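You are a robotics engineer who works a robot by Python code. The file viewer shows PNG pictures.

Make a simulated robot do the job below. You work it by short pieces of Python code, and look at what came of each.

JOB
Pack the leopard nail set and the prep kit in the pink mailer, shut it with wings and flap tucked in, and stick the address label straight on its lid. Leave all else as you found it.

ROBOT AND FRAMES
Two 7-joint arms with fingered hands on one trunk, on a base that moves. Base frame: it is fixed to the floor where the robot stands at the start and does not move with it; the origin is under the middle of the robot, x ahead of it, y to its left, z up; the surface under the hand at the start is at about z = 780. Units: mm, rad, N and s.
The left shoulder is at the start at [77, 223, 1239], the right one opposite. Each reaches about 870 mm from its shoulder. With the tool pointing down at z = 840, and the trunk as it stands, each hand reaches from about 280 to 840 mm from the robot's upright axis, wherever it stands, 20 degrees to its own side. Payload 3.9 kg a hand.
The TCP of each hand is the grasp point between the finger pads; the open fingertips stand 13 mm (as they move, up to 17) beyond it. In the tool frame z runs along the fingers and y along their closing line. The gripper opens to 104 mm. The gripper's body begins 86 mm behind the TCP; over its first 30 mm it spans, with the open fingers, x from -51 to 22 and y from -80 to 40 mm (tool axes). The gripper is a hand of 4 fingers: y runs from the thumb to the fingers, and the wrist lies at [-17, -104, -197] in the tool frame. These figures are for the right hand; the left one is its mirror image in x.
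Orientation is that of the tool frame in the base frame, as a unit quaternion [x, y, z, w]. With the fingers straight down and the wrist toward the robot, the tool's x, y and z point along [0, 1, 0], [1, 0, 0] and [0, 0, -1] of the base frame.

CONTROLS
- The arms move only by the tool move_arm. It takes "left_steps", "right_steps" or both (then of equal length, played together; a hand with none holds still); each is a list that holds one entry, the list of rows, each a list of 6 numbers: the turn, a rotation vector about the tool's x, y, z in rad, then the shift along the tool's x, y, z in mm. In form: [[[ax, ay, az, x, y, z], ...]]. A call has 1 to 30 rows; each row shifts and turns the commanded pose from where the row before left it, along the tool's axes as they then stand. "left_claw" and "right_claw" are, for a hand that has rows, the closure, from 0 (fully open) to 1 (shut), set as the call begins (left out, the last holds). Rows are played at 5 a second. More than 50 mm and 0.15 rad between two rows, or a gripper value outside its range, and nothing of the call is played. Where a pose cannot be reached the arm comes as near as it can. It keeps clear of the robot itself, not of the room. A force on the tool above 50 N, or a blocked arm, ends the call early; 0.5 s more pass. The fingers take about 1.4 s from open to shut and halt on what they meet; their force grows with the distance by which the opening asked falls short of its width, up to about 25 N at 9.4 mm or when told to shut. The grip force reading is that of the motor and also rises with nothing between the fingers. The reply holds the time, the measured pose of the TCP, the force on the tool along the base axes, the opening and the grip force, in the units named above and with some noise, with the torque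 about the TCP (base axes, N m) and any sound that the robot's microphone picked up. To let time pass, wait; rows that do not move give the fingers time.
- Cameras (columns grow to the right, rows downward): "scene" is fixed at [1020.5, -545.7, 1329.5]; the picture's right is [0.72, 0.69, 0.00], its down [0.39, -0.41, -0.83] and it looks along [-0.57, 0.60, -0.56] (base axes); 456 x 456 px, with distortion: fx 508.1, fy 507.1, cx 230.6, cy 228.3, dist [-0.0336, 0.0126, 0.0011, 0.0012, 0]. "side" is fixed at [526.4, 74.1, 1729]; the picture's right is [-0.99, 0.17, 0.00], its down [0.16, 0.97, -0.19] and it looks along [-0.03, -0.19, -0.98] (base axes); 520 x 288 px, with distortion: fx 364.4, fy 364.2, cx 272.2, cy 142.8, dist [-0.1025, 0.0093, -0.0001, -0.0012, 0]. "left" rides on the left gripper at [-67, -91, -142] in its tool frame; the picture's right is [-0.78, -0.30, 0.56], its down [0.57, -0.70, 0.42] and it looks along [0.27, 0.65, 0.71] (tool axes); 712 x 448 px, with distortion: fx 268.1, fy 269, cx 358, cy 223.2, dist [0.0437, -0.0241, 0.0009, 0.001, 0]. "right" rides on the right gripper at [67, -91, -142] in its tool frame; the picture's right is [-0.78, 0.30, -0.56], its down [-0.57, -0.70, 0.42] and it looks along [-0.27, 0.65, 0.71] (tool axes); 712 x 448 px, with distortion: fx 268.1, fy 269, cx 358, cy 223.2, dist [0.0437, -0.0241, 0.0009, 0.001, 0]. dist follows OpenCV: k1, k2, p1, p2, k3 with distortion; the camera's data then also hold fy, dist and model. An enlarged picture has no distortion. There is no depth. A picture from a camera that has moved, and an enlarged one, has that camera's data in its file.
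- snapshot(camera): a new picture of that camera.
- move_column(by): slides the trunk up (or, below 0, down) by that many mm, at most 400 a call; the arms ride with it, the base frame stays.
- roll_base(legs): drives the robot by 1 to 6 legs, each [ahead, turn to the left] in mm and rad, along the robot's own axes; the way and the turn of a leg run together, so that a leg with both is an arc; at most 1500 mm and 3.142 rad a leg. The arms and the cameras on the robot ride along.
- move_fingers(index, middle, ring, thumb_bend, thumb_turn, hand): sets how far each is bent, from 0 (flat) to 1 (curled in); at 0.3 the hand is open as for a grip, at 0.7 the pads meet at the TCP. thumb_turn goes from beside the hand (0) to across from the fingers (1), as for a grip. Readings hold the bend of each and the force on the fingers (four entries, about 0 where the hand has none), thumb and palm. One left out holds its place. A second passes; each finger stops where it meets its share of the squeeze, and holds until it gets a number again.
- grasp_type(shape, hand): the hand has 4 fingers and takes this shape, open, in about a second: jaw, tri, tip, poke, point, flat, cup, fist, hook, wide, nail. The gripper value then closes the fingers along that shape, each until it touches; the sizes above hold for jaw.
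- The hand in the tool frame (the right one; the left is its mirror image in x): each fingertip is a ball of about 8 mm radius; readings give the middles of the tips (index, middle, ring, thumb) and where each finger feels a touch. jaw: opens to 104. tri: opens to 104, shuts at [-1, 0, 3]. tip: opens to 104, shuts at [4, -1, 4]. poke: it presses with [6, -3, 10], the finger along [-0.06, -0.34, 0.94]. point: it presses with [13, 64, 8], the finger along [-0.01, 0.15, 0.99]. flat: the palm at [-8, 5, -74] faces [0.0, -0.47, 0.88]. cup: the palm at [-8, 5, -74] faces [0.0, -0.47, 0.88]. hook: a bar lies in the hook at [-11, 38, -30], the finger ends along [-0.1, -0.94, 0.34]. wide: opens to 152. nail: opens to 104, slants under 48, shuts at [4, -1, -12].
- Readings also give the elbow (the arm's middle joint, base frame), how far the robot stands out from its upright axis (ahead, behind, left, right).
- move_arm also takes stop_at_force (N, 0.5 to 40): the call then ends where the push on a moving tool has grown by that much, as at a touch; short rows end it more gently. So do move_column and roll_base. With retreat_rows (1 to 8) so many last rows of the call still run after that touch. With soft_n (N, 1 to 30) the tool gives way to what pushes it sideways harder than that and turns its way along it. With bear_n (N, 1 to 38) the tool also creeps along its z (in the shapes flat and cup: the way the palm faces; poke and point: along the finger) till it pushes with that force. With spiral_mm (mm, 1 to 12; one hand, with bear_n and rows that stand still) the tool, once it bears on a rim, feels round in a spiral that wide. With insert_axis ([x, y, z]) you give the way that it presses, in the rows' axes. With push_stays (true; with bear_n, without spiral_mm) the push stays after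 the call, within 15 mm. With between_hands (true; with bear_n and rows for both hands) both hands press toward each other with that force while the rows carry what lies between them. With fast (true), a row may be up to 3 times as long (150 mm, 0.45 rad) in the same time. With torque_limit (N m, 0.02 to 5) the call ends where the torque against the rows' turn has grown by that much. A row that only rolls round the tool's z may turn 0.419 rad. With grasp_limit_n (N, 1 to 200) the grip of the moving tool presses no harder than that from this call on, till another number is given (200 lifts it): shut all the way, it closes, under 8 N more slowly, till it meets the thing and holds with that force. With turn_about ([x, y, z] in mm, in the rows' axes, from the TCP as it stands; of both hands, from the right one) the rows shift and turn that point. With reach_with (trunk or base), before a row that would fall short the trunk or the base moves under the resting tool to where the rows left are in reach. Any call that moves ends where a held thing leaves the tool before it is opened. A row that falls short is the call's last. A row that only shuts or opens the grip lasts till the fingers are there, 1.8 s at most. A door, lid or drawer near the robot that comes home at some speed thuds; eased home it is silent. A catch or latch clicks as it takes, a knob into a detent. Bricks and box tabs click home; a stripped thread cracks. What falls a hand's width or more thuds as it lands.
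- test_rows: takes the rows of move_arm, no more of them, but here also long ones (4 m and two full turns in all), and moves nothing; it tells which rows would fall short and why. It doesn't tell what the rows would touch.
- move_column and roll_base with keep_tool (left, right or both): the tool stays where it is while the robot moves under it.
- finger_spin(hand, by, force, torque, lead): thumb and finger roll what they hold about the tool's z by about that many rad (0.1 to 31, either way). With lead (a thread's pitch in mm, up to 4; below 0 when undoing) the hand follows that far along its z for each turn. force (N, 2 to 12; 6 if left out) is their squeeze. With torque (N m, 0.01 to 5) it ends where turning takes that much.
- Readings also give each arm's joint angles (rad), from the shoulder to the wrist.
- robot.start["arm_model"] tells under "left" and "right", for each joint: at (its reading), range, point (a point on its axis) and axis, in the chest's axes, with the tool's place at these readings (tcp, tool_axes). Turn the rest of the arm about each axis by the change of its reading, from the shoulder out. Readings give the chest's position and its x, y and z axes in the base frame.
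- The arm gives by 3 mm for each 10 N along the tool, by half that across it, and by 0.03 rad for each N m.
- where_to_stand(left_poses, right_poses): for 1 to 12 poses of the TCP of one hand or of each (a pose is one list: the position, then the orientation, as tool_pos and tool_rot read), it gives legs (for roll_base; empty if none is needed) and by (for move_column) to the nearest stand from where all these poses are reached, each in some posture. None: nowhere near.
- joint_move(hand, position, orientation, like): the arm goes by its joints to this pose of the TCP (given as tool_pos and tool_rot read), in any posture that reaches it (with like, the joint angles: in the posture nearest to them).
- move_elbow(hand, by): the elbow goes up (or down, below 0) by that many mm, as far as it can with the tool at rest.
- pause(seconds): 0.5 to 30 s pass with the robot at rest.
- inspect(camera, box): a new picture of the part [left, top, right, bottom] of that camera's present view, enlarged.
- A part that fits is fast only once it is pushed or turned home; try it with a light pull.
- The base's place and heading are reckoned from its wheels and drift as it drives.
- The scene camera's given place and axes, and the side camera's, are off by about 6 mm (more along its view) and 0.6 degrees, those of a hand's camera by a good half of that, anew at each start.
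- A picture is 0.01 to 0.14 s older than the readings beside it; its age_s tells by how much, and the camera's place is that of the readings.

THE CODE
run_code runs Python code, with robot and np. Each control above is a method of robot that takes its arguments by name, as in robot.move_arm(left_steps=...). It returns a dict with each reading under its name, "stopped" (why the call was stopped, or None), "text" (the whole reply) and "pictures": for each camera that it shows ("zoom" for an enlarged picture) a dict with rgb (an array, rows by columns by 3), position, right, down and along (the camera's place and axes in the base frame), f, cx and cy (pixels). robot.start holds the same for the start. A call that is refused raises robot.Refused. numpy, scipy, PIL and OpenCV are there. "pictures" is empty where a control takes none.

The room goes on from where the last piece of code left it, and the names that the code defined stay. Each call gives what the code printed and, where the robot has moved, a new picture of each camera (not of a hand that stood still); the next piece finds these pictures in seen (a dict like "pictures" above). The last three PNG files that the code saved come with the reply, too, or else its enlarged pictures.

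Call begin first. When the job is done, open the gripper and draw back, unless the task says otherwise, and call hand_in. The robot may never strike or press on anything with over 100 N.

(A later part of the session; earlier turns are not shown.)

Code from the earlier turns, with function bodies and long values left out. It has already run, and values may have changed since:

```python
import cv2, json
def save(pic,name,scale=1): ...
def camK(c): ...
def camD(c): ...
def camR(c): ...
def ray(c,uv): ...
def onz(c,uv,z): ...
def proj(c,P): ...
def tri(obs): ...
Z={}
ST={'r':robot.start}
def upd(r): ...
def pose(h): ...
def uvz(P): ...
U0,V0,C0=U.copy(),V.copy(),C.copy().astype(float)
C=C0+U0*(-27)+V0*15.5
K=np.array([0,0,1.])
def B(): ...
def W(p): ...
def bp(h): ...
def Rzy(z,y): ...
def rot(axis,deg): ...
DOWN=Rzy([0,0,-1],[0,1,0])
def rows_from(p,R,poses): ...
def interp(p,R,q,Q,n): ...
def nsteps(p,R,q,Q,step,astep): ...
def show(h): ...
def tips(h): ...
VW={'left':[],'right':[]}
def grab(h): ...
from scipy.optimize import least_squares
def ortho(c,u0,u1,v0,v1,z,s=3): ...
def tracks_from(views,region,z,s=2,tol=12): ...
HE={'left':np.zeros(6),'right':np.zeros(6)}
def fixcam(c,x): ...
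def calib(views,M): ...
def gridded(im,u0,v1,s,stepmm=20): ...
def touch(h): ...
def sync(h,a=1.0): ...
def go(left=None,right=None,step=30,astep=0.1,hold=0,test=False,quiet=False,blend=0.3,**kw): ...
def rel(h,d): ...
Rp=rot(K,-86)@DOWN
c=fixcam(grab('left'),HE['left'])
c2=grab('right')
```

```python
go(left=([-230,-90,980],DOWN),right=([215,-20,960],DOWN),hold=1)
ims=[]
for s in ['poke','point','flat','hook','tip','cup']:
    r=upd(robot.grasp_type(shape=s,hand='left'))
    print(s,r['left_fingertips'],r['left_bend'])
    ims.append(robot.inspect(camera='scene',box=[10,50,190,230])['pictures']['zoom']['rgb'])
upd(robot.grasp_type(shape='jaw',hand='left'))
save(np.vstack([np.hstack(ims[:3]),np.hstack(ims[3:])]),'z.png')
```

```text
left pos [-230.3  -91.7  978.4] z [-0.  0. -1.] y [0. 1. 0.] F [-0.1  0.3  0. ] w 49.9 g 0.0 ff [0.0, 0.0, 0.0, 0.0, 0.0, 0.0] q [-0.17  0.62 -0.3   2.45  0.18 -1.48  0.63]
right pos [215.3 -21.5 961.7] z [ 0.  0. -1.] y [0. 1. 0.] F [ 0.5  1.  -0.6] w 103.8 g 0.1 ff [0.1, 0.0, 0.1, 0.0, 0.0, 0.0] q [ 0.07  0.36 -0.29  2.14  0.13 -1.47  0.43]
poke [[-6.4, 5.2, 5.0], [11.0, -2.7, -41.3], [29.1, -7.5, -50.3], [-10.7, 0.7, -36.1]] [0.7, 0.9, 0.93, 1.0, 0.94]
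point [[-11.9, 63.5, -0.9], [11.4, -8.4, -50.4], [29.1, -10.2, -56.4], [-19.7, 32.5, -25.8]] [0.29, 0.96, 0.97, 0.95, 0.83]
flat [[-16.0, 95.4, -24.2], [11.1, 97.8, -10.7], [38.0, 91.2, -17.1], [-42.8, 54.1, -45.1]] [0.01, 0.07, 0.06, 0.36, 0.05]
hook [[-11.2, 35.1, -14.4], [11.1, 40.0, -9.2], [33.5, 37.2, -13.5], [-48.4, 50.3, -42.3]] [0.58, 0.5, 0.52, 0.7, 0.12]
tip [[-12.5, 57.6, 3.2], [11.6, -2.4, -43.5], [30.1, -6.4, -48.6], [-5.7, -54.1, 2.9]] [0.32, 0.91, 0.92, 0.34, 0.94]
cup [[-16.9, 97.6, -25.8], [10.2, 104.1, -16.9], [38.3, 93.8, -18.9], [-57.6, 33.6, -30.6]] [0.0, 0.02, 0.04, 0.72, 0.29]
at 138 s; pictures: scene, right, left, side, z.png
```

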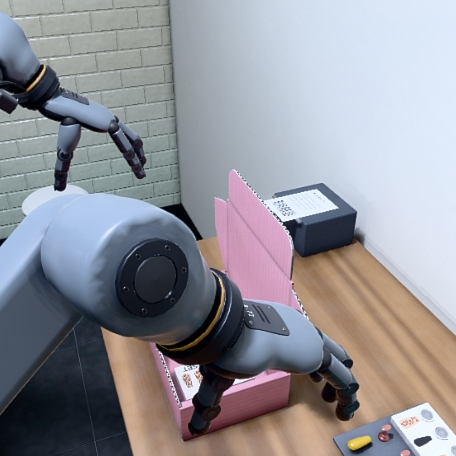

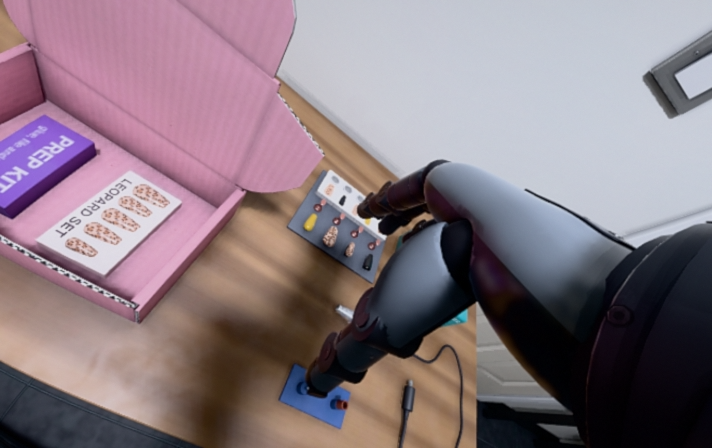

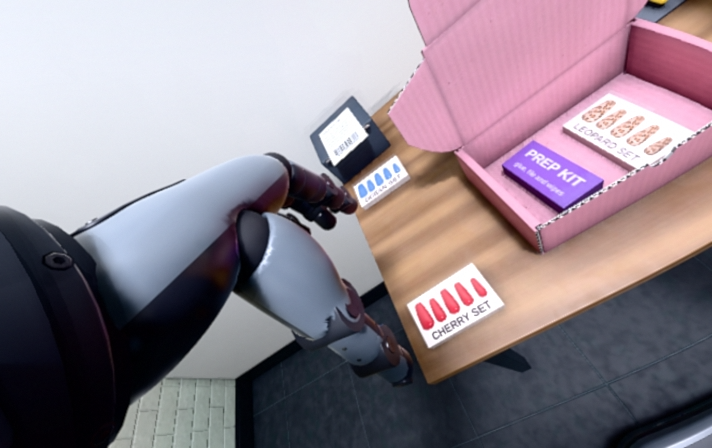

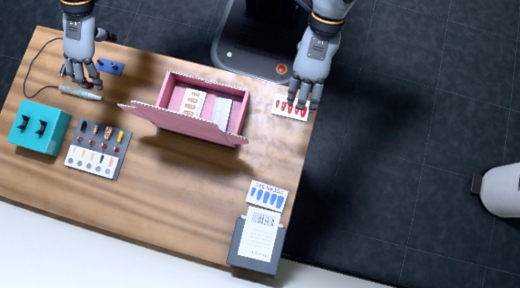

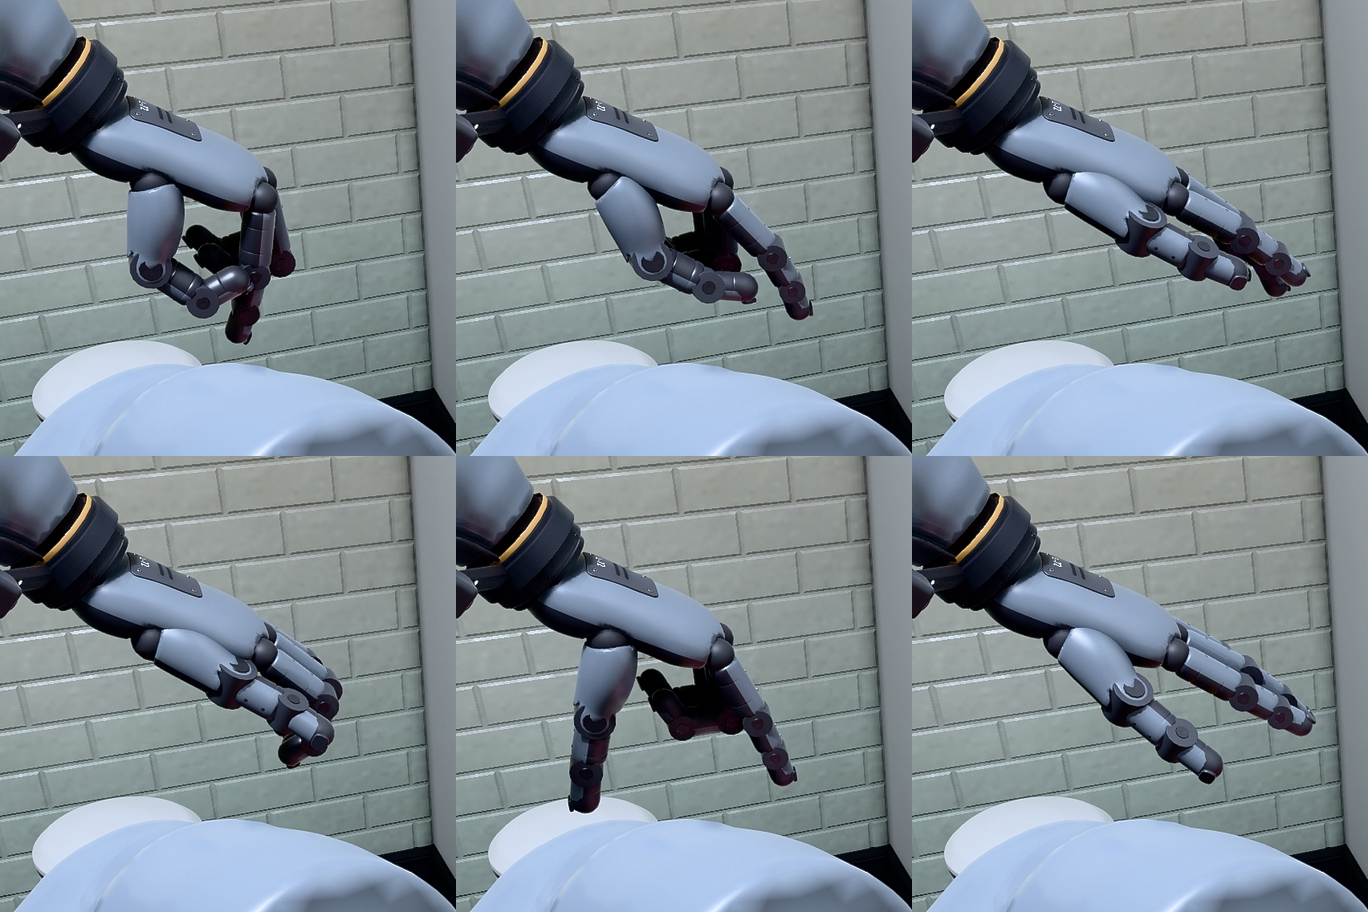

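```python
upd(robot.grasp_type(shape='poke',hand='right'))
go(right=[([170,-40,920],DOWN),([42,-18,900],DOWN),([42,-18,835],DOWN)],step=25,hold=1)
go(right=([42,-18,805],DOWN),step=2.5,stop_at_force=2.5);touch('right');print(tips('right'))
```

```text
right pos [ 42.3 -16.8 834.1] z [ 0.  0. -1.] y [0. 1. 0.] F [ 0.1 -0.5 -0.5] w 0.3 g 0.1 ff [0.0, 0.1, 0.0, 0.1, 0.0, 0.1] q [ 0.18  0.22 -0.77  1.7  -0.2  -1.22  0.87]
STOPPED: stopped in row 12 (right hand): the force on the tool changed by as much as was asked; the commanded pose now lies on the row's line, as far along as the tool got
right pos [ 42.3 -16.3 810.1] z [ 0.  0. -1.] y [0. 1. 0.] F [0.2 0.1 0.1] w 0.3 g 0.0 ff [0.6, 0.0, 0.1, 0.0, 0.0, 0.0] q [ 0.17  0.22 -0.78  1.63 -0.22 -1.15  0.89]
['right_touch: [[10.4, -11.7, 5.9], -, -, -]']
[[ 36.251 -29.039 813.844]
 [ 52.712 -19.867 855.727]
 [ 72.281 -23.502 863.685]
 [ 24.857 -15.415 843.642]]
at 146 s; pictures: scene, right, left, side
```

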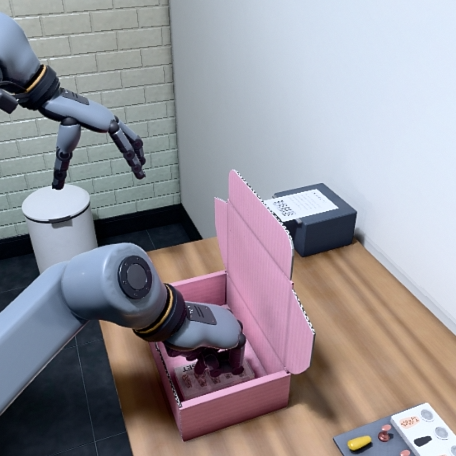

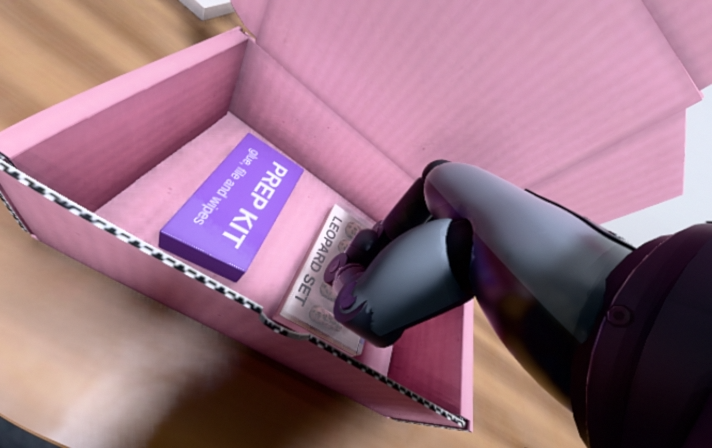

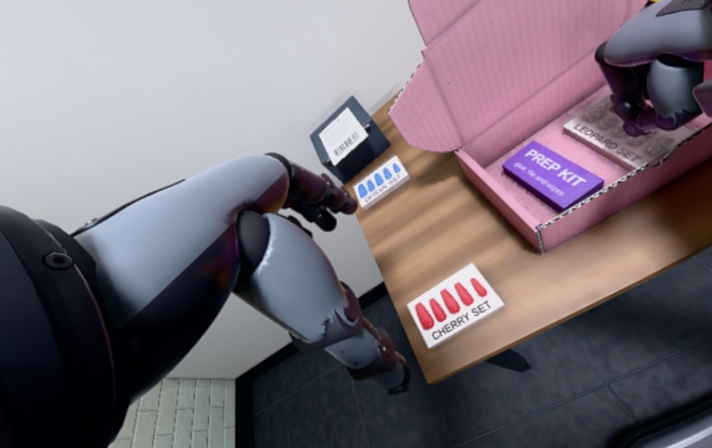

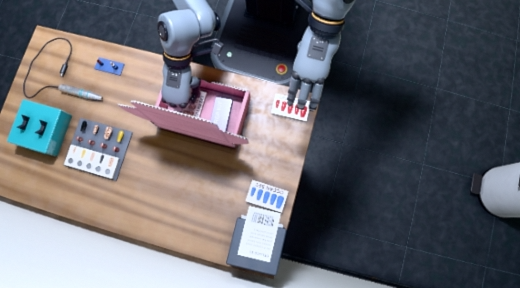

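```python
go(right=([40,-18,880],DOWN),step=15)
upd(robot.grasp_type(shape='jaw',hand='right')) if False else None
go(right=([40,-50,905],DOWN),step=15)
upd(robot.grasp_type(shape='jaw',hand='right'))
go(right=([35,-50,905],DOWN),hold=8,right_claw=1.0,grasp_limit_n=15);print(ST['r']['right_fingertips'])
go(right=[([30,-14,880],DOWN),([30,-14,828],DOWN)],step=15)
go(right=([30,-14,808],DOWN),step=2,stop_at_force=2.5);touch('right');print(tips('right'))
```

```text
right pos [ 39.6 -19.3 879.9] z [-0. -0. -1.] y [-0.  1. -0.] F [-0.2 -0.1  0.2] w 0.3 g 0.1 ff [0.1, 0.0, 0.0, 0.0, 0.0, 0.0] q [ 0.19  0.21 -0.74  1.81 -0.18 -1.35  0.81]
right pos [ 40.6 -52.2 905.5] z [-0. -0. -1.] y [ 0.  1. -0.] F [-0.1  0.7 -0.5] w 0.3 g 0.1 ff [0.0, 0.0, 0.0, 0.0, 0.0, 0.0] q [ 0.13  0.22 -0.76  1.96 -0.21 -1.44  0.8 ]
right pos [ 34.8 -48.8 904.1] z [-0. -0. -1.] y [-0.  1. -0.] F [ 0.6 -0.3 -0.7] w 38.7 g 0.0 ff [0.0, 0.0, 0.0, 0.0, 0.1, 0.0] q [ 0.14  0.21 -0.76  1.94 -0.21 -1.44  0.81]
[[9.1, 21.0, 4.2], [-11.9, 27.9, 4.1], [-32.0, 30.6, 0.9], [-0.8, -30.0, 3.6]]
right pos [ 29.  -13.6 826.9] z [-0. -0. -1.] y [-0.  1. -0.] F [ 0.6 -0.5  1. ] w 0.1 g 15.1 ff [0.0, 0.0, 0.1, 0.0, 0.0, 0.0] q [ 0.23  0.23 -0.82  1.66 -0.18 -1.22  0.93]
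STOPPED: stopped in row 9 (right hand): the force on the tool changed by as much as was asked; the commanded pose now lies on the row's line, as far along as the tool got
right pos [ 29.8 -13.4 814.8] z [-0. -0. -1.] y [ 0.  1. -0.] F [-0.9  0.7  0.7] w 0.1 g 15.4 ff [0.1, 0.1, 0.0, 0.1, 0.1, 0.0] q [ 0.22  0.23 -0.82  1.63 -0.19 -1.18  0.94]
[]
[[ 23.06   -9.406 810.712]
 [ 40.865  -9.814 812.051]
 [ 59.673  -9.32  814.284]
 [ 30.365 -16.804 813.307]]
at 156 s; pictures: scene, right, side
```

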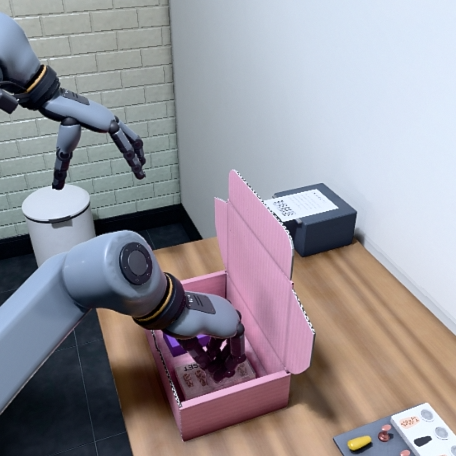

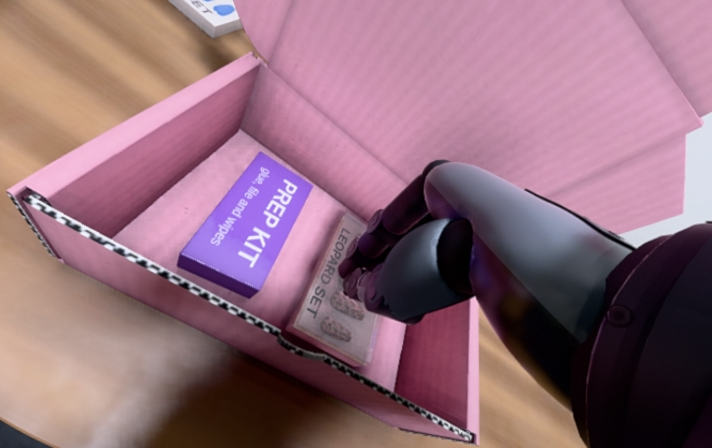

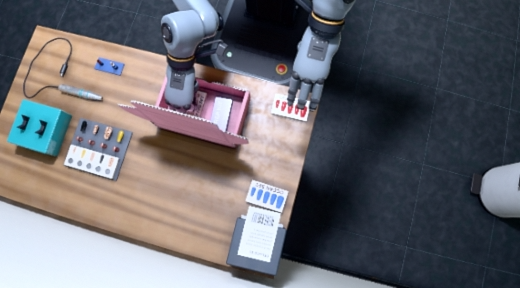

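```python
go(right=(rel('right',[0,0,0]),None),hold=6,bear_n=2.5);touch('right')
go(right=(rel('right',[0,14,0]),None),step=2,hold=1,bear_n=2.5);touch('right')
go(right=(rel('right',[0,0,25]),None),step=8)
c=fixcam(grab('left'),HE['left'])
go(right=[([30,-30,900],DOWN),([190,-70,980],rot(K,15)@DOWN)],hold=1)
c2=grab('right')
save(np.hstack([gridded(ortho(c2,-130,130,-90,90,800,3)[0],-130,90,3),gridded(ortho(c2,-130,130,-90,90,845,3)[0],-130,90,3)]),'o.png')
```

```text
right pos [ 30.3 -13.7 814.6] z [-0. -0. -1.] y [ 0.  1. -0.] F [-0.2 -0.1  2.7] w 0.1 g 14.7 ff [0.1, 0.0, 0.0, 0.1, 0.0, 0.0] q [ 0.22  0.23 -0.82  1.63 -0.19 -1.18  0.94]
['right_mean force: [-0.42, 0.06, 2.35]']
right pos [ 30.   -0.8 815.1] z [-0. -0. -1.] y [ 0.  1. -0.] F [0.1 0.3 1.9] w 0.1 g 14.6 ff [0.1, 0.0, 0.0, 0.0, 0.0, 0.0] q [ 0.25  0.22 -0.8   1.58 -0.17 -1.17  0.93]
[]
right pos [ 30.4  -0.3 839.9] z [ 0. -0. -1.] y [ 0.  1. -0.] F [-0.2 -0.5  0.6] w 0.1 g 14.5 ff [0.0, 0.0, 0.1, 0.1, 0.0, 0.0] q [ 0.26  0.22 -0.79  1.65 -0.16 -1.23  0.9 ]
right pos [189.7 -71.6 978.9] z [-0.    0.01 -1.  ] y [-0.26  0.97  0.01] F [1.5 0.3 0.7] w 0.1 g 15.3 ff [0.0, 0.0, 0.1, 0.1, 0.0, 0.0] q [-0.01  0.62 -0.34  2.36  0.38 -1.42  0.4 ]
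at 164 s; pictures: scene, right, side, o.png
```

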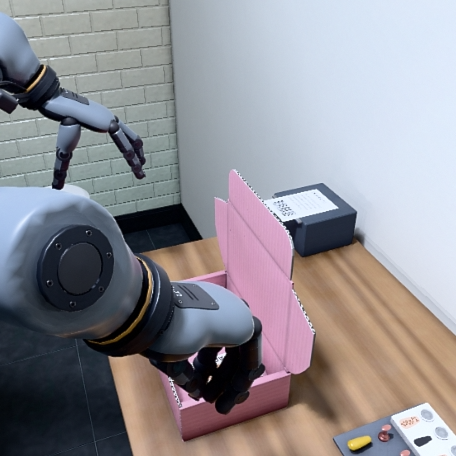

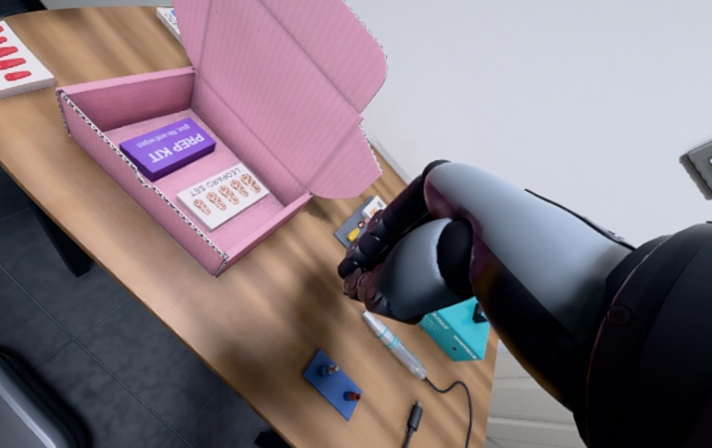

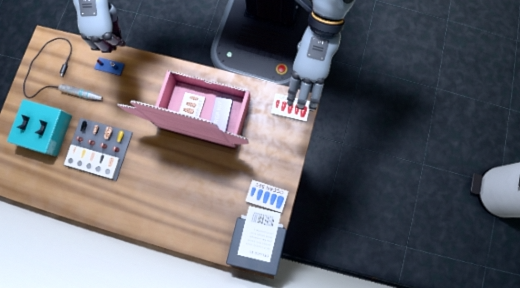

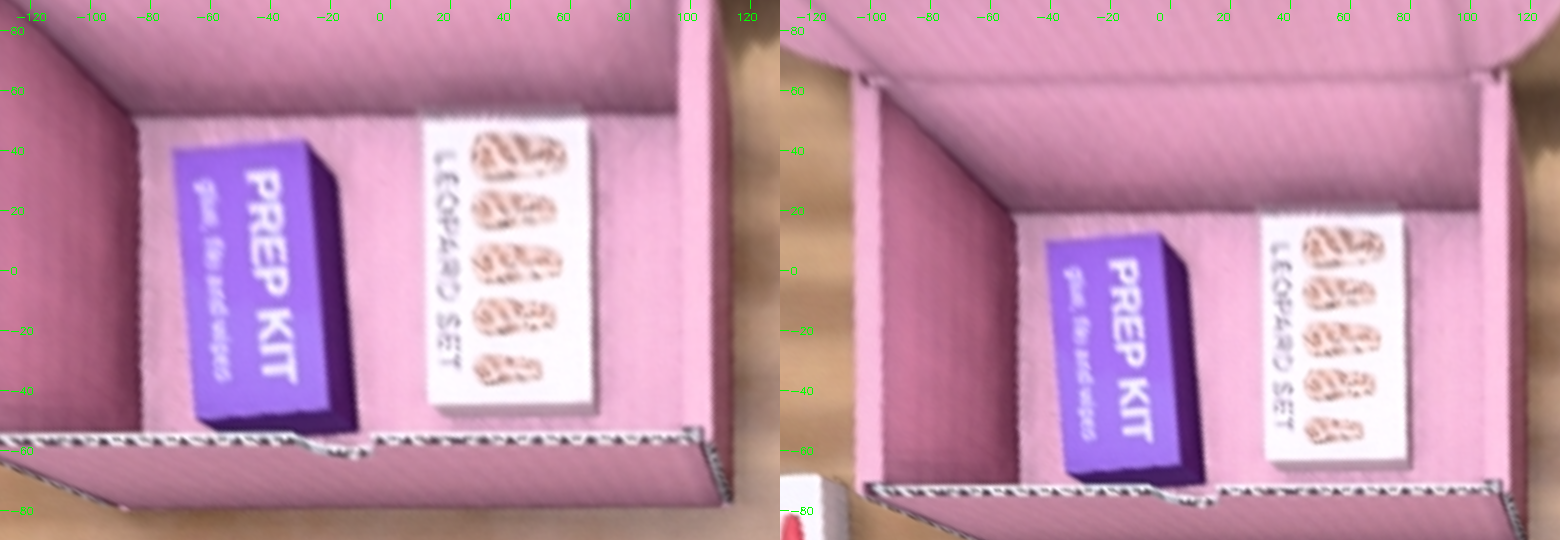

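```python
go(right=[([60,-40,915],DOWN),([-52,-10,890],DOWN),([-52,-10,828],DOWN)],step=20)
go(right=([-52,-10,808],DOWN),step=2,stop_at_force=2.5);touch('right')
go(right=(rel('right',[0,0,0]),None),hold=6,bear_n=2.5);touch('right')
go(right=(rel('right',[12,10,0]),None),step=2,hold=1,bear_n=2.5);touch('right')
go(right=(rel('right',[0,0,25]),None),step=8)
go(right=[([-30,-30,900],DOWN),([120,-70,960],DOWN)],hold=1)
grab('right')
for pos,R in [([200,-80,930],rot(K,25)@DOWN),([220,-40,950],rot(K,55)@DOWN),([150,-80,1000],rot(K,-20)@DOWN),([60,-90,960],rot(K,-25)@DOWN),([170,-60,930],rot([1,0,0],20)@DOWN),([200,-60,950],rot([0,1,0],-15)@DOWN),([190,-70,980],rot(K,15)@DOWN)]:
    go(right=(pos,R),quiet=True); grab('right')
vr=[v[0] for v in VW['right'][2:]]
M=tracks_from(vr,(-80,80,-60,70),800)
HE['right']=calib(vr,M)
c2=fixcam(vr[-1],HE['right'])
save(np.hstack([gridded(ortho(c2,-130,130,-90,90,802,3)[0],-130,90,3),gridded(ortho(c2,-130,130,-90,90,845,3)[0],-130,90,3)]),'o.png')
```

```text
right pos [-53.2  -7.3 827.3] z [-0.  0. -1.] y [0. 1. 0.] F [-0.1 -0.  -0.2] w 0.1 g 15.2 ff [0.1, 0.0, 0.0, 0.0, 0.0, 0.0] q [ 0.49  0.21 -1.08  1.5  -0.08 -1.27  1.23]
STOPPED: stopped in row 7 (right hand): the force on the tool changed by as much as was asked; the commanded pose now lies on the row's line, as far along as the tool got
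right pos [-51.9  -8.2 817.7] z [-0.  0. -1.] y [0. 1. 0.] F [ 0.6 -0.3  1.2] w 0.1 g 14.6 ff [0.0, 0.0, 0.1, 0.0, 0.1, 0.0] q [ 0.49  0.21 -1.1   1.47 -0.08 -1.24  1.25]
[]
right pos [-52.1  -8.2 817.6] z [-0.01  0.   -1.  ] y [0. 1. 0.] F [-0.4  0.   3.3] w 0.1 g 14.9 ff [0.1, 0.1, 0.0, 0.1, 0.0, 0.0] q [ 0.49  0.21 -1.1   1.47 -0.08 -1.24  1.25]
['right_mean force: [-0.05, -0.31, 2.35]']
right pos [-41.1   1.6 818. ] z [-0.01  0.   -1.  ] y [0. 1. 0.] F [-1.2  0.3  2. ] w 0.1 g 15.1 ff [0.1, 0.1, 0.0, 0.0, 0.0, 0.0] q [ 0.5   0.23 -1.08  1.47 -0.06 -1.22  1.23]
[]
right pos [-39.1   3.2 842.1] z [-0.  0. -1.] y [0. 1. 0.] F [-0.3 -0.7 -0.1] w 0.1 g 15.4 ff [0.0, 0.0, 0.0, 0.1, 0.1, 0.0] q [ 0.5   0.24 -1.05  1.53 -0.04 -1.28  1.2 ]
right pos [118.9 -70.4 960.1] z [ 0.01 -0.   -1.  ] y [ 0.  1. -0.] F [ 0.   0.2 -0.5] w 0.1 g 15.2 ff [0.0, 0.0, 0.0, 0.0, 0.0, 0.0] q [ 0.21  0.69 -0.75  2.28  0.12 -1.51  0.99]
n 2259 med before 1.0606814039113193 after 0.5669742355503224 [-0.504 -0.443  0.127] [ 3.587 -5.368 -6.133]
at 193 s; pictures: scene, side, o.png
```

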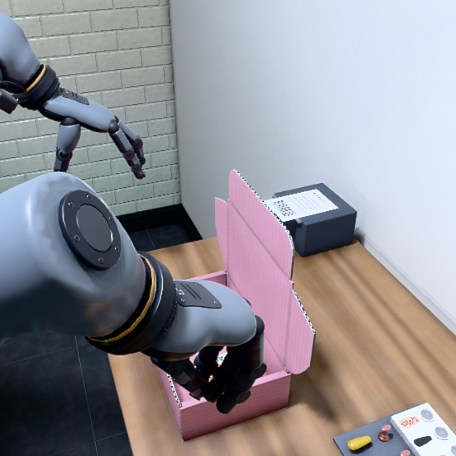

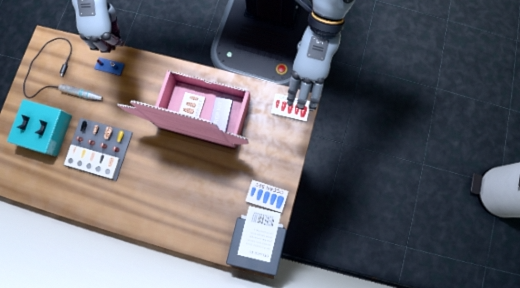

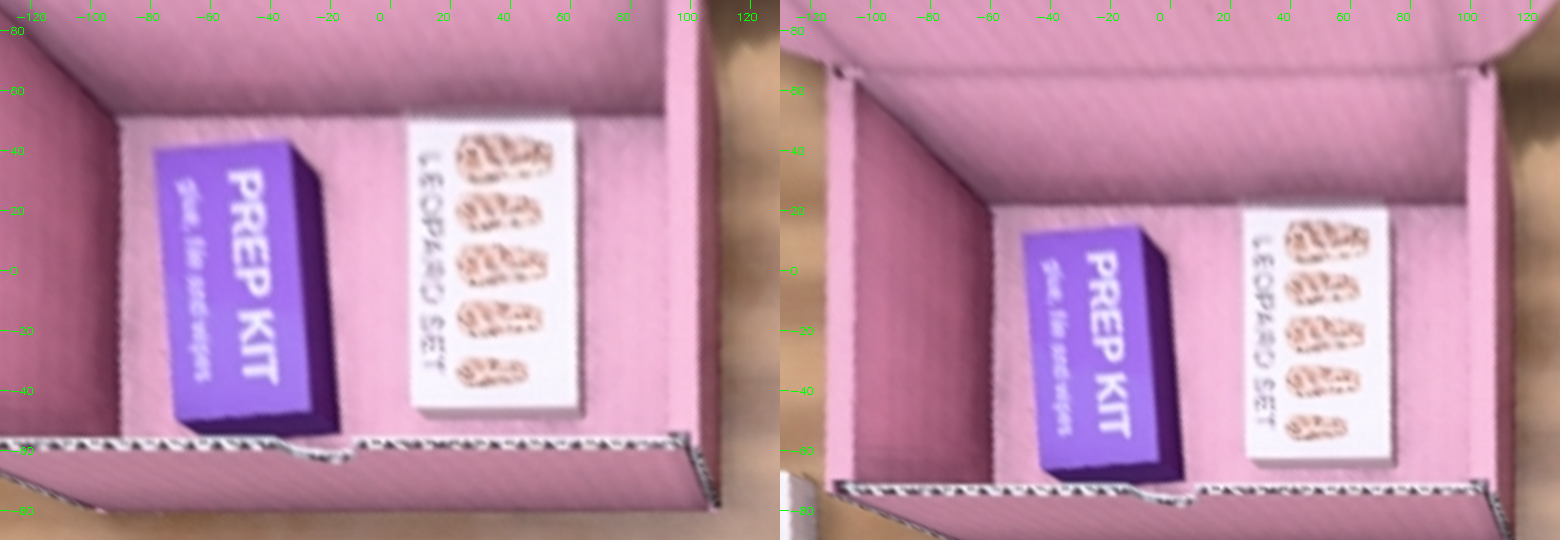

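```python
HE['right']=HE['right']*0.55
def planeview(c,O,a,b,ra,rb,s=3):
    # O origin, a right, b up (box frame)
    aa,bb=np.meshgrid(np.arange(ra[0],ra[1],1/s),np.arange(rb[1],rb[0],-1/s))
    P=np.array(O,float)+aa.ravel()[:,None]*np.array(a,float)+bb.ravel()[:,None]*np.array(b,float)
    P=C+P@B().T
    Q=(P-np.array(c['position']))@camR(c).T
    x=Q[:,0]/Q[:,2];y=Q[:,1]/Q[:,2];d=camD(c);r2=x*x+y*y;f=1+d[0]*r2+d[1]*r2*r2
    xd=x*f+2*d[2]*x*y+d[3]*(r2+2*x*x);yd=y*f+d[2]*(r2+2*y*y)+2*d[3]*x*y
    Km=camK(c);mx=(Km[0,0]*xd+Km[0,2]);my=(Km[1,1]*yd+Km[1,2]);bad=(Q[:,2]<1)|(r2>3)
    mx[bad]=-10;my[bad]=-10
    im=cv2.remap(c['rgb'],mx.reshape(aa.shape).astype(np.float32),my.reshape(aa.shape).astype(np.float32),cv2.INTER_CUBIC)
    return gridded(im,ra[0],rb[1],s)
go(left=([-190,-110,1010],rot([1,0,0],25)@DOWN),right=([190,-110,1010],rot([1,0,0],25)@DOWN),hold=1)
cl=fixcam(grab('left'),HE['left']);cr=fixcam(grab('right'),HE['right'])
save(np.vstack([planeview(c,[0,69,845],[1,0,0],[0,0,1],(-180,180),(-15,205),3) for c in (cl,cr)]),'o.png')
```

```text
off by 21.9 ["left hand out of reach, approached as far as the arm can: row 4 (row 4: the arm would meet the robot's body; short by 4.0 mm and 0.035 rad)"]
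off by 18.3 ["left hand out of reach, approached as far as the arm can: row 4 (row 4: the arm would meet the robot's body; short by 4.0 mm and 0.035 rad)"]
left pos [-206.5 -104.   997. ] z [-0.    0.26 -0.97] y [0.   0.97 0.26] F [0.4 1.  0.4] w 101.5 g 0.0 ff [0.0, 0.1, 0.0, 0.0, 0.1, 0.1] q [-0.45 -0.13 -0.35  2.51 -0.3  -1.21  0.03]
right pos [191.8 -95.5 998.9] z [-0.01  0.29 -0.96] y [-0.09  0.95  0.29] F [-0.4 -1.  -0.7] w 0.1 g 14.9 ff [0.0, 0.0, 0.0, 0.0, 0.1, 0.0] q [-0.24  0.85 -0.48  2.51 -0.08 -1.1   0.85]
at 196 s; pictures: scene, right, left, side, o.png
```

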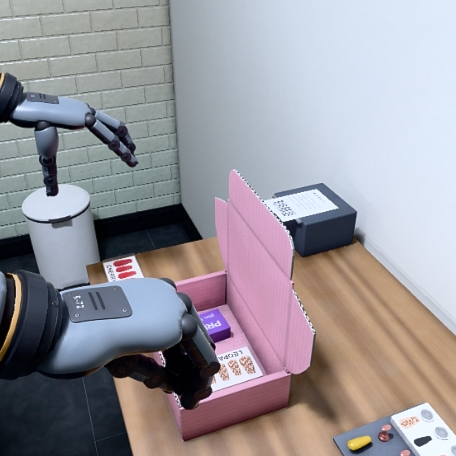

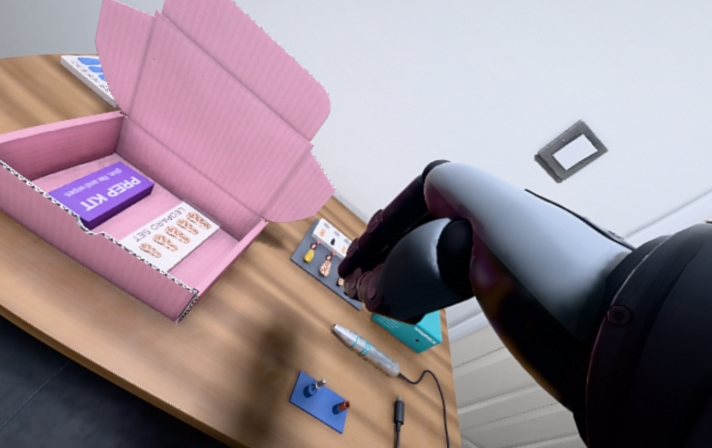

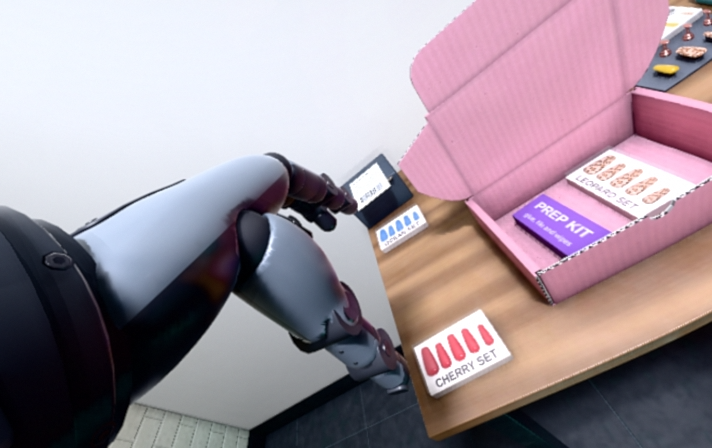

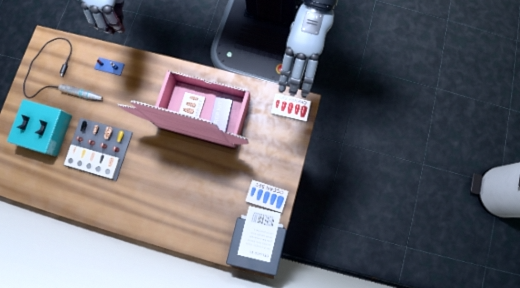

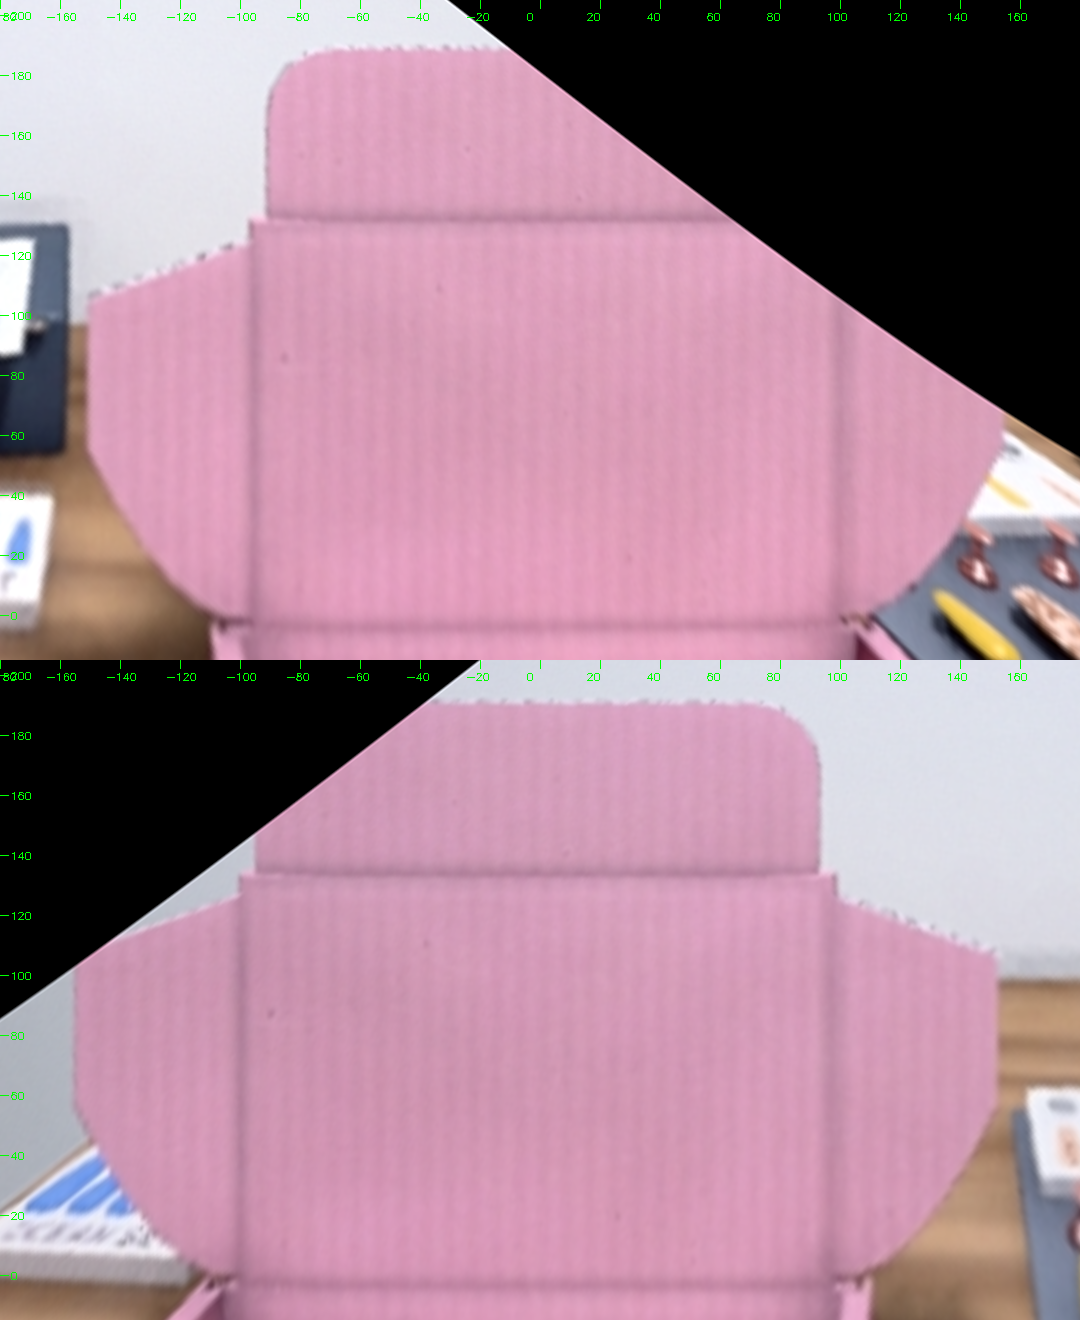

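```python
go(left=([-230,-30,980],DOWN),right=([130,-90,960],rot(K,15)@DOWN),hold=1)
r=upd(robot.move_fingers(hand='left',index=0.52,middle=0.52,ring=0.52,thumb_bend=0.3,thumb_turn=0.98));print(r['left_fingertips'])
FT=np.array(r['left_fingertips'][0])
def tcp_for(tip,R,ft): return np.array(tip,float)-R@np.array(ft,float)
go(left=[(tcp_for([-200,90,960],DOWN,FT),DOWN),(tcp_for([-190,92,925],DOWN,FT),DOWN)],step=20)
go(left=(tcp_for([-141,90,925],DOWN,FT),DOWN),step=8,stop_at_force=3,hold=1)
print(tips('left'))
```

```text
left pos [-231.2  -31.7  980.5] z [-0. -0. -1.] y [ 0.  1. -0.] F [ 0.4  0.4 -1.2] w 101.5 g 0.0 ff [0.1, 0.0, 0.0, 0.1, 0.1, 0.0] q [ 0.02  0.14 -0.15  2.22  0.   -1.58  0.23]
right pos [127.8 -91.  959.4] z [ 0.01 -0.   -1.  ] y [-0.26  0.97 -0.01] F [-0.3 -0.6  0.1] w 0.1 g 15.3 ff [0.0, 0.0, 0.0, 0.1, 0.2, 0.1] q [ 0.11  0.78 -0.67  2.37  0.26 -1.36  0.73]
[[-10.9, 46.0, 6.1], [10.8, 43.6, 4.5], [33.4, 44.2, 3.3], [-3.0, -61.0, 0.6]]
left pos [-201.    45.2  931.5] z [-0. -0. -1.] y [ 0.  1. -0.] F [-0.1 -0.6  0.2] w 86.7 g 0.0 ff [0.1, 0.0, 0.1, 0.0, 0.0, 0.0] q [ 0.18  0.22 -0.24  1.87  0.04 -1.38  0.37]
left pos [-152.7   43.6  930.6] z [-0. -0. -1.] y [ 0.  1. -0.] F [-0.   0.5 -0.6] w 85.0 g 0.1 ff [0.0, 0.0, 0.1, 0.0, 0.0, 0.1] q [ 0.22  0.22 -0.37  1.86 -0.02 -1.4   0.5 ]
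[[-142.74    82.172  924.864]
 [-163.455   75.227  926.608]
 [-184.747   75.085  930.849]
 [-149.891  -17.408  930.02 ]]
at 204 s; pictures: scene, right, left, side
```

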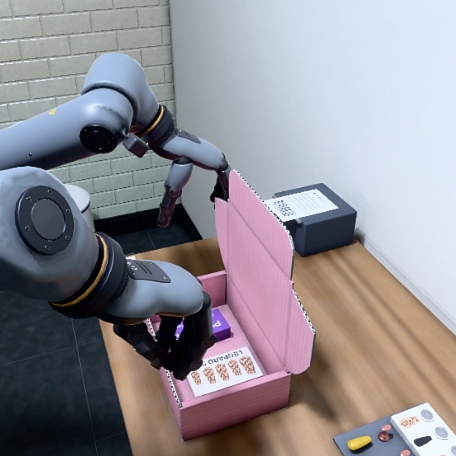

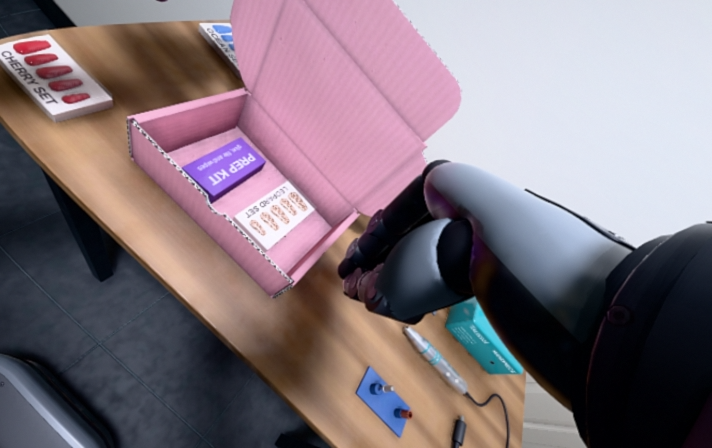

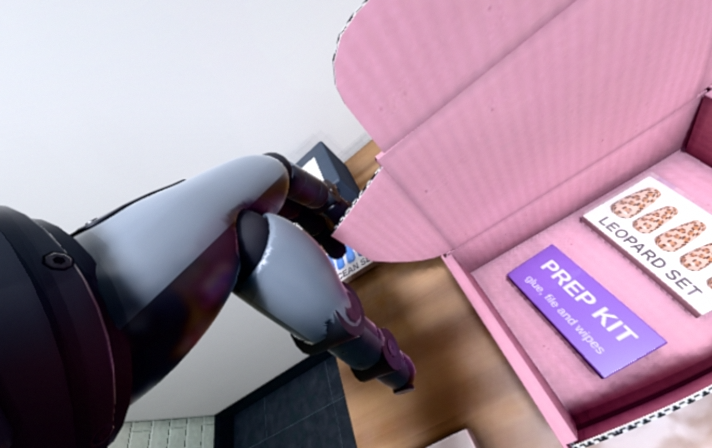

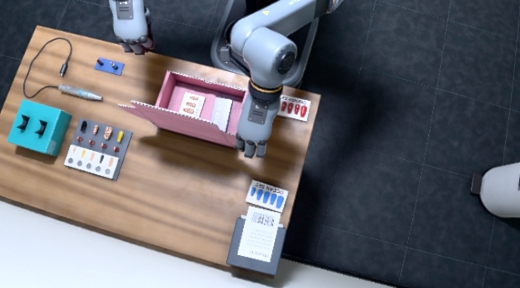

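```python
go(left=(rel('left',[0,0,0]),None),hold=2,grasp_limit_n=200,quiet=True)
go(right=([170,-40,1010],rot(K,10)@DOWN),quiet=True)
FT=np.array(ST['r']['left_fingertips'][0]);print(FT)
def wingtip(sgn,phi,d=43,off=10,z=925,cv=68):
    f=np.radians(phi)
    return np.array([sgn*(98+d*np.cos(f)+off*np.sin(f)),cv-d*np.sin(f)+off*np.cos(f),z])
def look(side_box=[110,50,290,170],name='z.png'):
    save(robot.inspect(camera='side',box=side_box)['pictures']['zoom'],name,1.5)
for ph in (15,30,45):
    go(left=(tcp_for(wingtip(-1,ph),DOWN,FT),DOWN),step=4,hold=2);touch('left')
look()
```

```text
[-10.1  31.9   4.3]
left pos [-152.    33.7  930.1] z [-0. -0. -1.] y [ 0.  1. -0.] F [-0.3  0.3  0.6] w 77.4 g 0.1 ff [0.1, 0.1, 0.0, 0.0, 0.0, 0.1] q [ 0.19  0.22 -0.38  1.89 -0.03 -1.4   0.51]
['left_mean force: [0.11, 0.45, 0.14]']
left pos [-150.3   23.6  929.1] z [-0. -0. -1.] y [ 0.  1. -0.] F [0.5 0.2 0.8] w 77.3 g 0.2 ff [0.3, 0.0, 0.0, 0.0, 0.0, 0.1] q [ 0.16  0.22 -0.39  1.92 -0.04 -1.41  0.51]
['left_mean force: [-0.2, -0.06, 0.29]']
left pos [-145.2   13.9  928.5] z [-0. -0. -1.] y [-0.01  1.   -0.  ] F [ 0.5 -0.9 -0.3] w 77.3 g 0.1 ff [0.3, 0.0, 0.0, 0.0, 0.1, 0.0] q [ 0.14  0.21 -0.41  1.95 -0.07 -1.42  0.53]
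['left_mean force: [-0.06, 0.76, 0.14]']
at 209 s; pictures: scene, right, left, side, z.png
```

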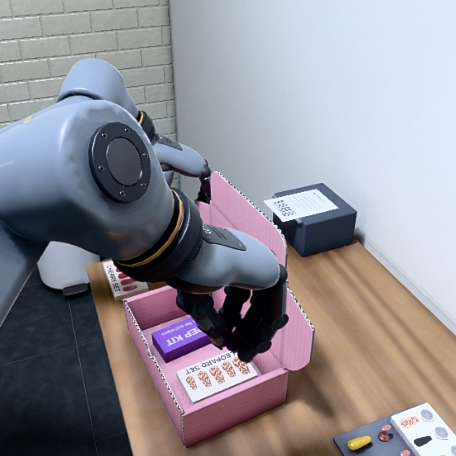

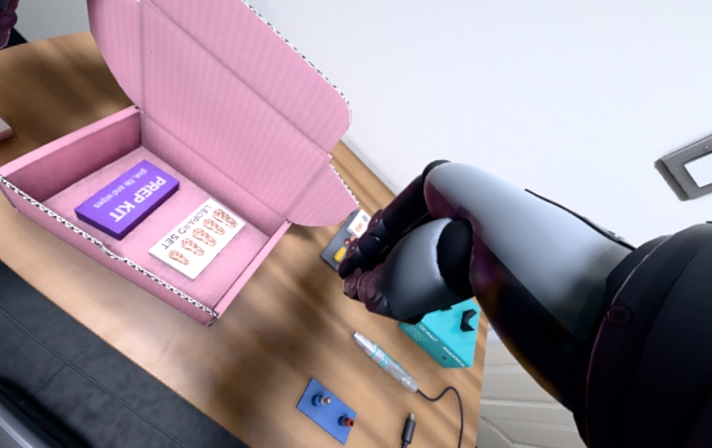

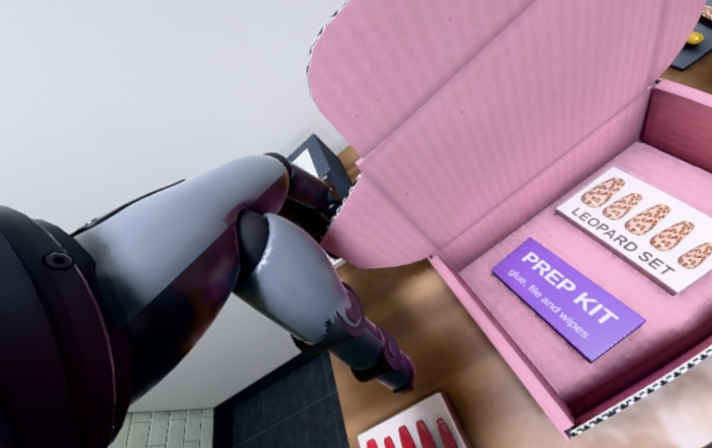

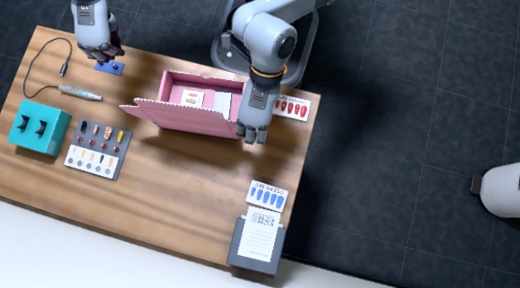

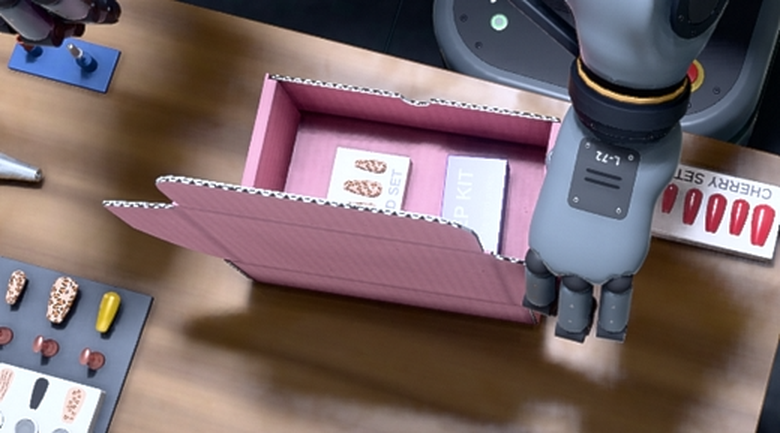

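```python
go(left=(rel('left',[-5,14,0]),None),step=5,hold=1)
go(left=(rel('left',[-55,0,10]),None),step=15,hold=1)
BX=dict(u=0.,v=-2.,yaw=0.,lid=90.,wl=0.,wr=0.,fl=0.)
def model(b):
    Rz=rot(K,b['yaw']);o=np.array([b['u'],b['v'],0])
    T=lambda p:o+Rz@np.array(p,float)
    a=np.radians(b['lid']);s=np.array([0,-np.cos(a),np.sin(a)]);n=np.array([0,-np.sin(a),-np.cos(a)]) # n: inward normal
    H=np.array([0,69.5,843.5]);ex=np.array([1.,0,0]);P={}
    for nm,sg in (('L',-1),('R',1)):
        for nv,v in (('F',-71),('B',71)):
            P['top'+nv+nm]=T([sg*110,v,845]);P['bot'+nv+nm]=T([sg*110,v,780])
        P['inF'+nm]=T([sg*101,-68,845]);P['inB'+nm]=T([sg*101,68,845])
        P['h'+nm]=T(H+sg*98*ex);P['lid'+nm]=T(H+sg*98*ex+135*s)
        f=np.radians(b['wl' if sg<0 else 'wr']);w=sg*np.cos(f)*ex+np.sin(f)*n
        for i,(d,ss) in enumerate([(0,127),(55,109),(55,58),(40,30),(26,13),(10,2)]): P['w%s%d'%(nm,i)]=T(H+sg*98*ex+ss*s+d*w)
        g=np.radians(b['fl']);fd=np.cos(g)*s+np.sin(g)*n
        for i,(x,d) in enumerate([(93,0),(93,38),(87,52),(73,58)]): P['f%s%d'%(nm,i)]=T(H+sg*x*ex+135*s+d*fd)
    return P
EDG=[['topFL','topFR','topBR','topBL','topFL'],['botFL','botFR','botBR','botBL','botFL'],['topFL','botFL'],['topFR','botFR'],['topBL','botBL'],['topBR','botBR'],['inFL','inBL'],['inFR','inBR'],['hL','lidL','lidR','hR','hL'],['wL%d'%i for i in range(6)]+['hL'],['wR%d'%i for i in range(6)]+['hR'],['fL0','fL1','fL2','fL3','fR3','fR2','fR1','fR0']]
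def overlay(c,b,sc=1):
    im=c['rgb'].copy()
    if sc!=1: im=cv2.resize(im,None,fx=sc,fy=sc,interpolation=cv2.INTER_CUBIC)
    P=model(b)
    for e in EDG:
        for a1,a2 in zip(e[:-1],e[1:]):
            pts=np.array([W(P[a1]+(P[a2]-P[a1])*t) for t in np.linspace(0,1,8)])
            Q=(pts-c['position'])@camR(c).T
            ok=(Q[:,2]>10)&((Q[:,0]**2+Q[:,1]**2)<3*Q[:,2]**2)
            if ok.sum()<2: continue
            uv=(proj(c,pts[ok])+0.5)*sc-0.5
            cv2.polylines(im,[np.round(uv*16).astype(np.int32)],False,(0,255,0),1,cv2.LINE_AA,4)
    return im
# place the two fixed cameras in the present frame from the box as it stood at the start
P0=model(BX)
obsF={'scene':(Z['scene_box'],{'topFL':(90,216),'topFR':(152,391),'topBR':(319,337),'topBL':(222,183),'botFR':(157,442),'botBR':(316,387),'lidL':(224,78),'lidR':(323,199),'wL1':(205,72),'wR1':(356,277)}),
      'side':(Z['side_box'],{'topFL':(406,103),'topFR':(211,53),'botBL':(372,234),'wL1':(402,214),'wR1':(88,132)})}
def fixF(c,x):
    d=dict(c);Rz=rot(K,np.degrees(x[2]));d['position']=Rz@(np.array(c['position'])-C0)+C0+np.array([x[0],x[1],0])
    for k in ('right','down','along'): d[k]=Rz@np.array(c[k])
    return fixcam(d,x[3:9])
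def resF(x):
    out=[]
    for i,(k,(c,ob)) in enumerate(obsF.items()):
        xx=np.r_[x[:3],x[3+6*i:9+6*i]];cc=fixF(c,xx)
        for n,uv in ob.items(): out+=list((proj(cc,W(P0[n]))[0]-uv)/1.5)
        out+=list(xx[3:6]/0.007)+list(xx[6:9]/5)
    return np.array(out+[x[0]/50,x[1]/50,x[2]/0.05])
s=least_squares(resF,np.zeros(15),x_scale=[5,5,.01]+[.01,.01,.01,5,5,5]*2);print(s.x,np.abs(s.fun).max())
XF={'scene':np.r_[s.x[:3],s.x[3:9]],'side':np.r_[s.x[:3],s.x[9:15]]}
def fx(name,c): return fixF(c,XF[name]) if name in XF else fixcam(c,HE[name])
def zoom(name,box): return fx(name,robot.inspect(camera=name,box=box)['pictures']['zoom'])
save(overlay(fx('scene',Z['scene_box']),BX,1.5),'z.png')
zs=zoom('side',[110,50,270,170]);save(overlay(zs,BX,2),'z2.png')
```

```text
left pos [-149.1   26.7  929. ] z [-0. -0. -1.] y [-0.01  1.   -0.  ] F [ 0.4 -0.  -0.3] w 77.4 g 0.0 ff [0.0, 0.0, 0.1, 0.0, 0.0, 0.0] q [ 0.18  0.21 -0.39  1.91 -0.04 -1.41  0.52]
left pos [-206.2   28.8  938.4] z [-0. -0. -1.] y [-0.01  1.   -0.  ] F [ 0.4  0.3 -0.1] w 77.4 g 0.1 ff [0.0, 0.0, 0.0, 0.0, 0.0, 0.0] q [ 0.15  0.28 -0.27  1.96  0.06 -1.41  0.43]
[-8.744 14.893  0.008  0.015 -0.003  0.002  0.04  -3.332 -7.72  -0.002  0.007  0.001  3.746  2.591 -1.374] 2.19952987160198
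at 211 s; pictures: scene, left, side, z.png, z2.png
```

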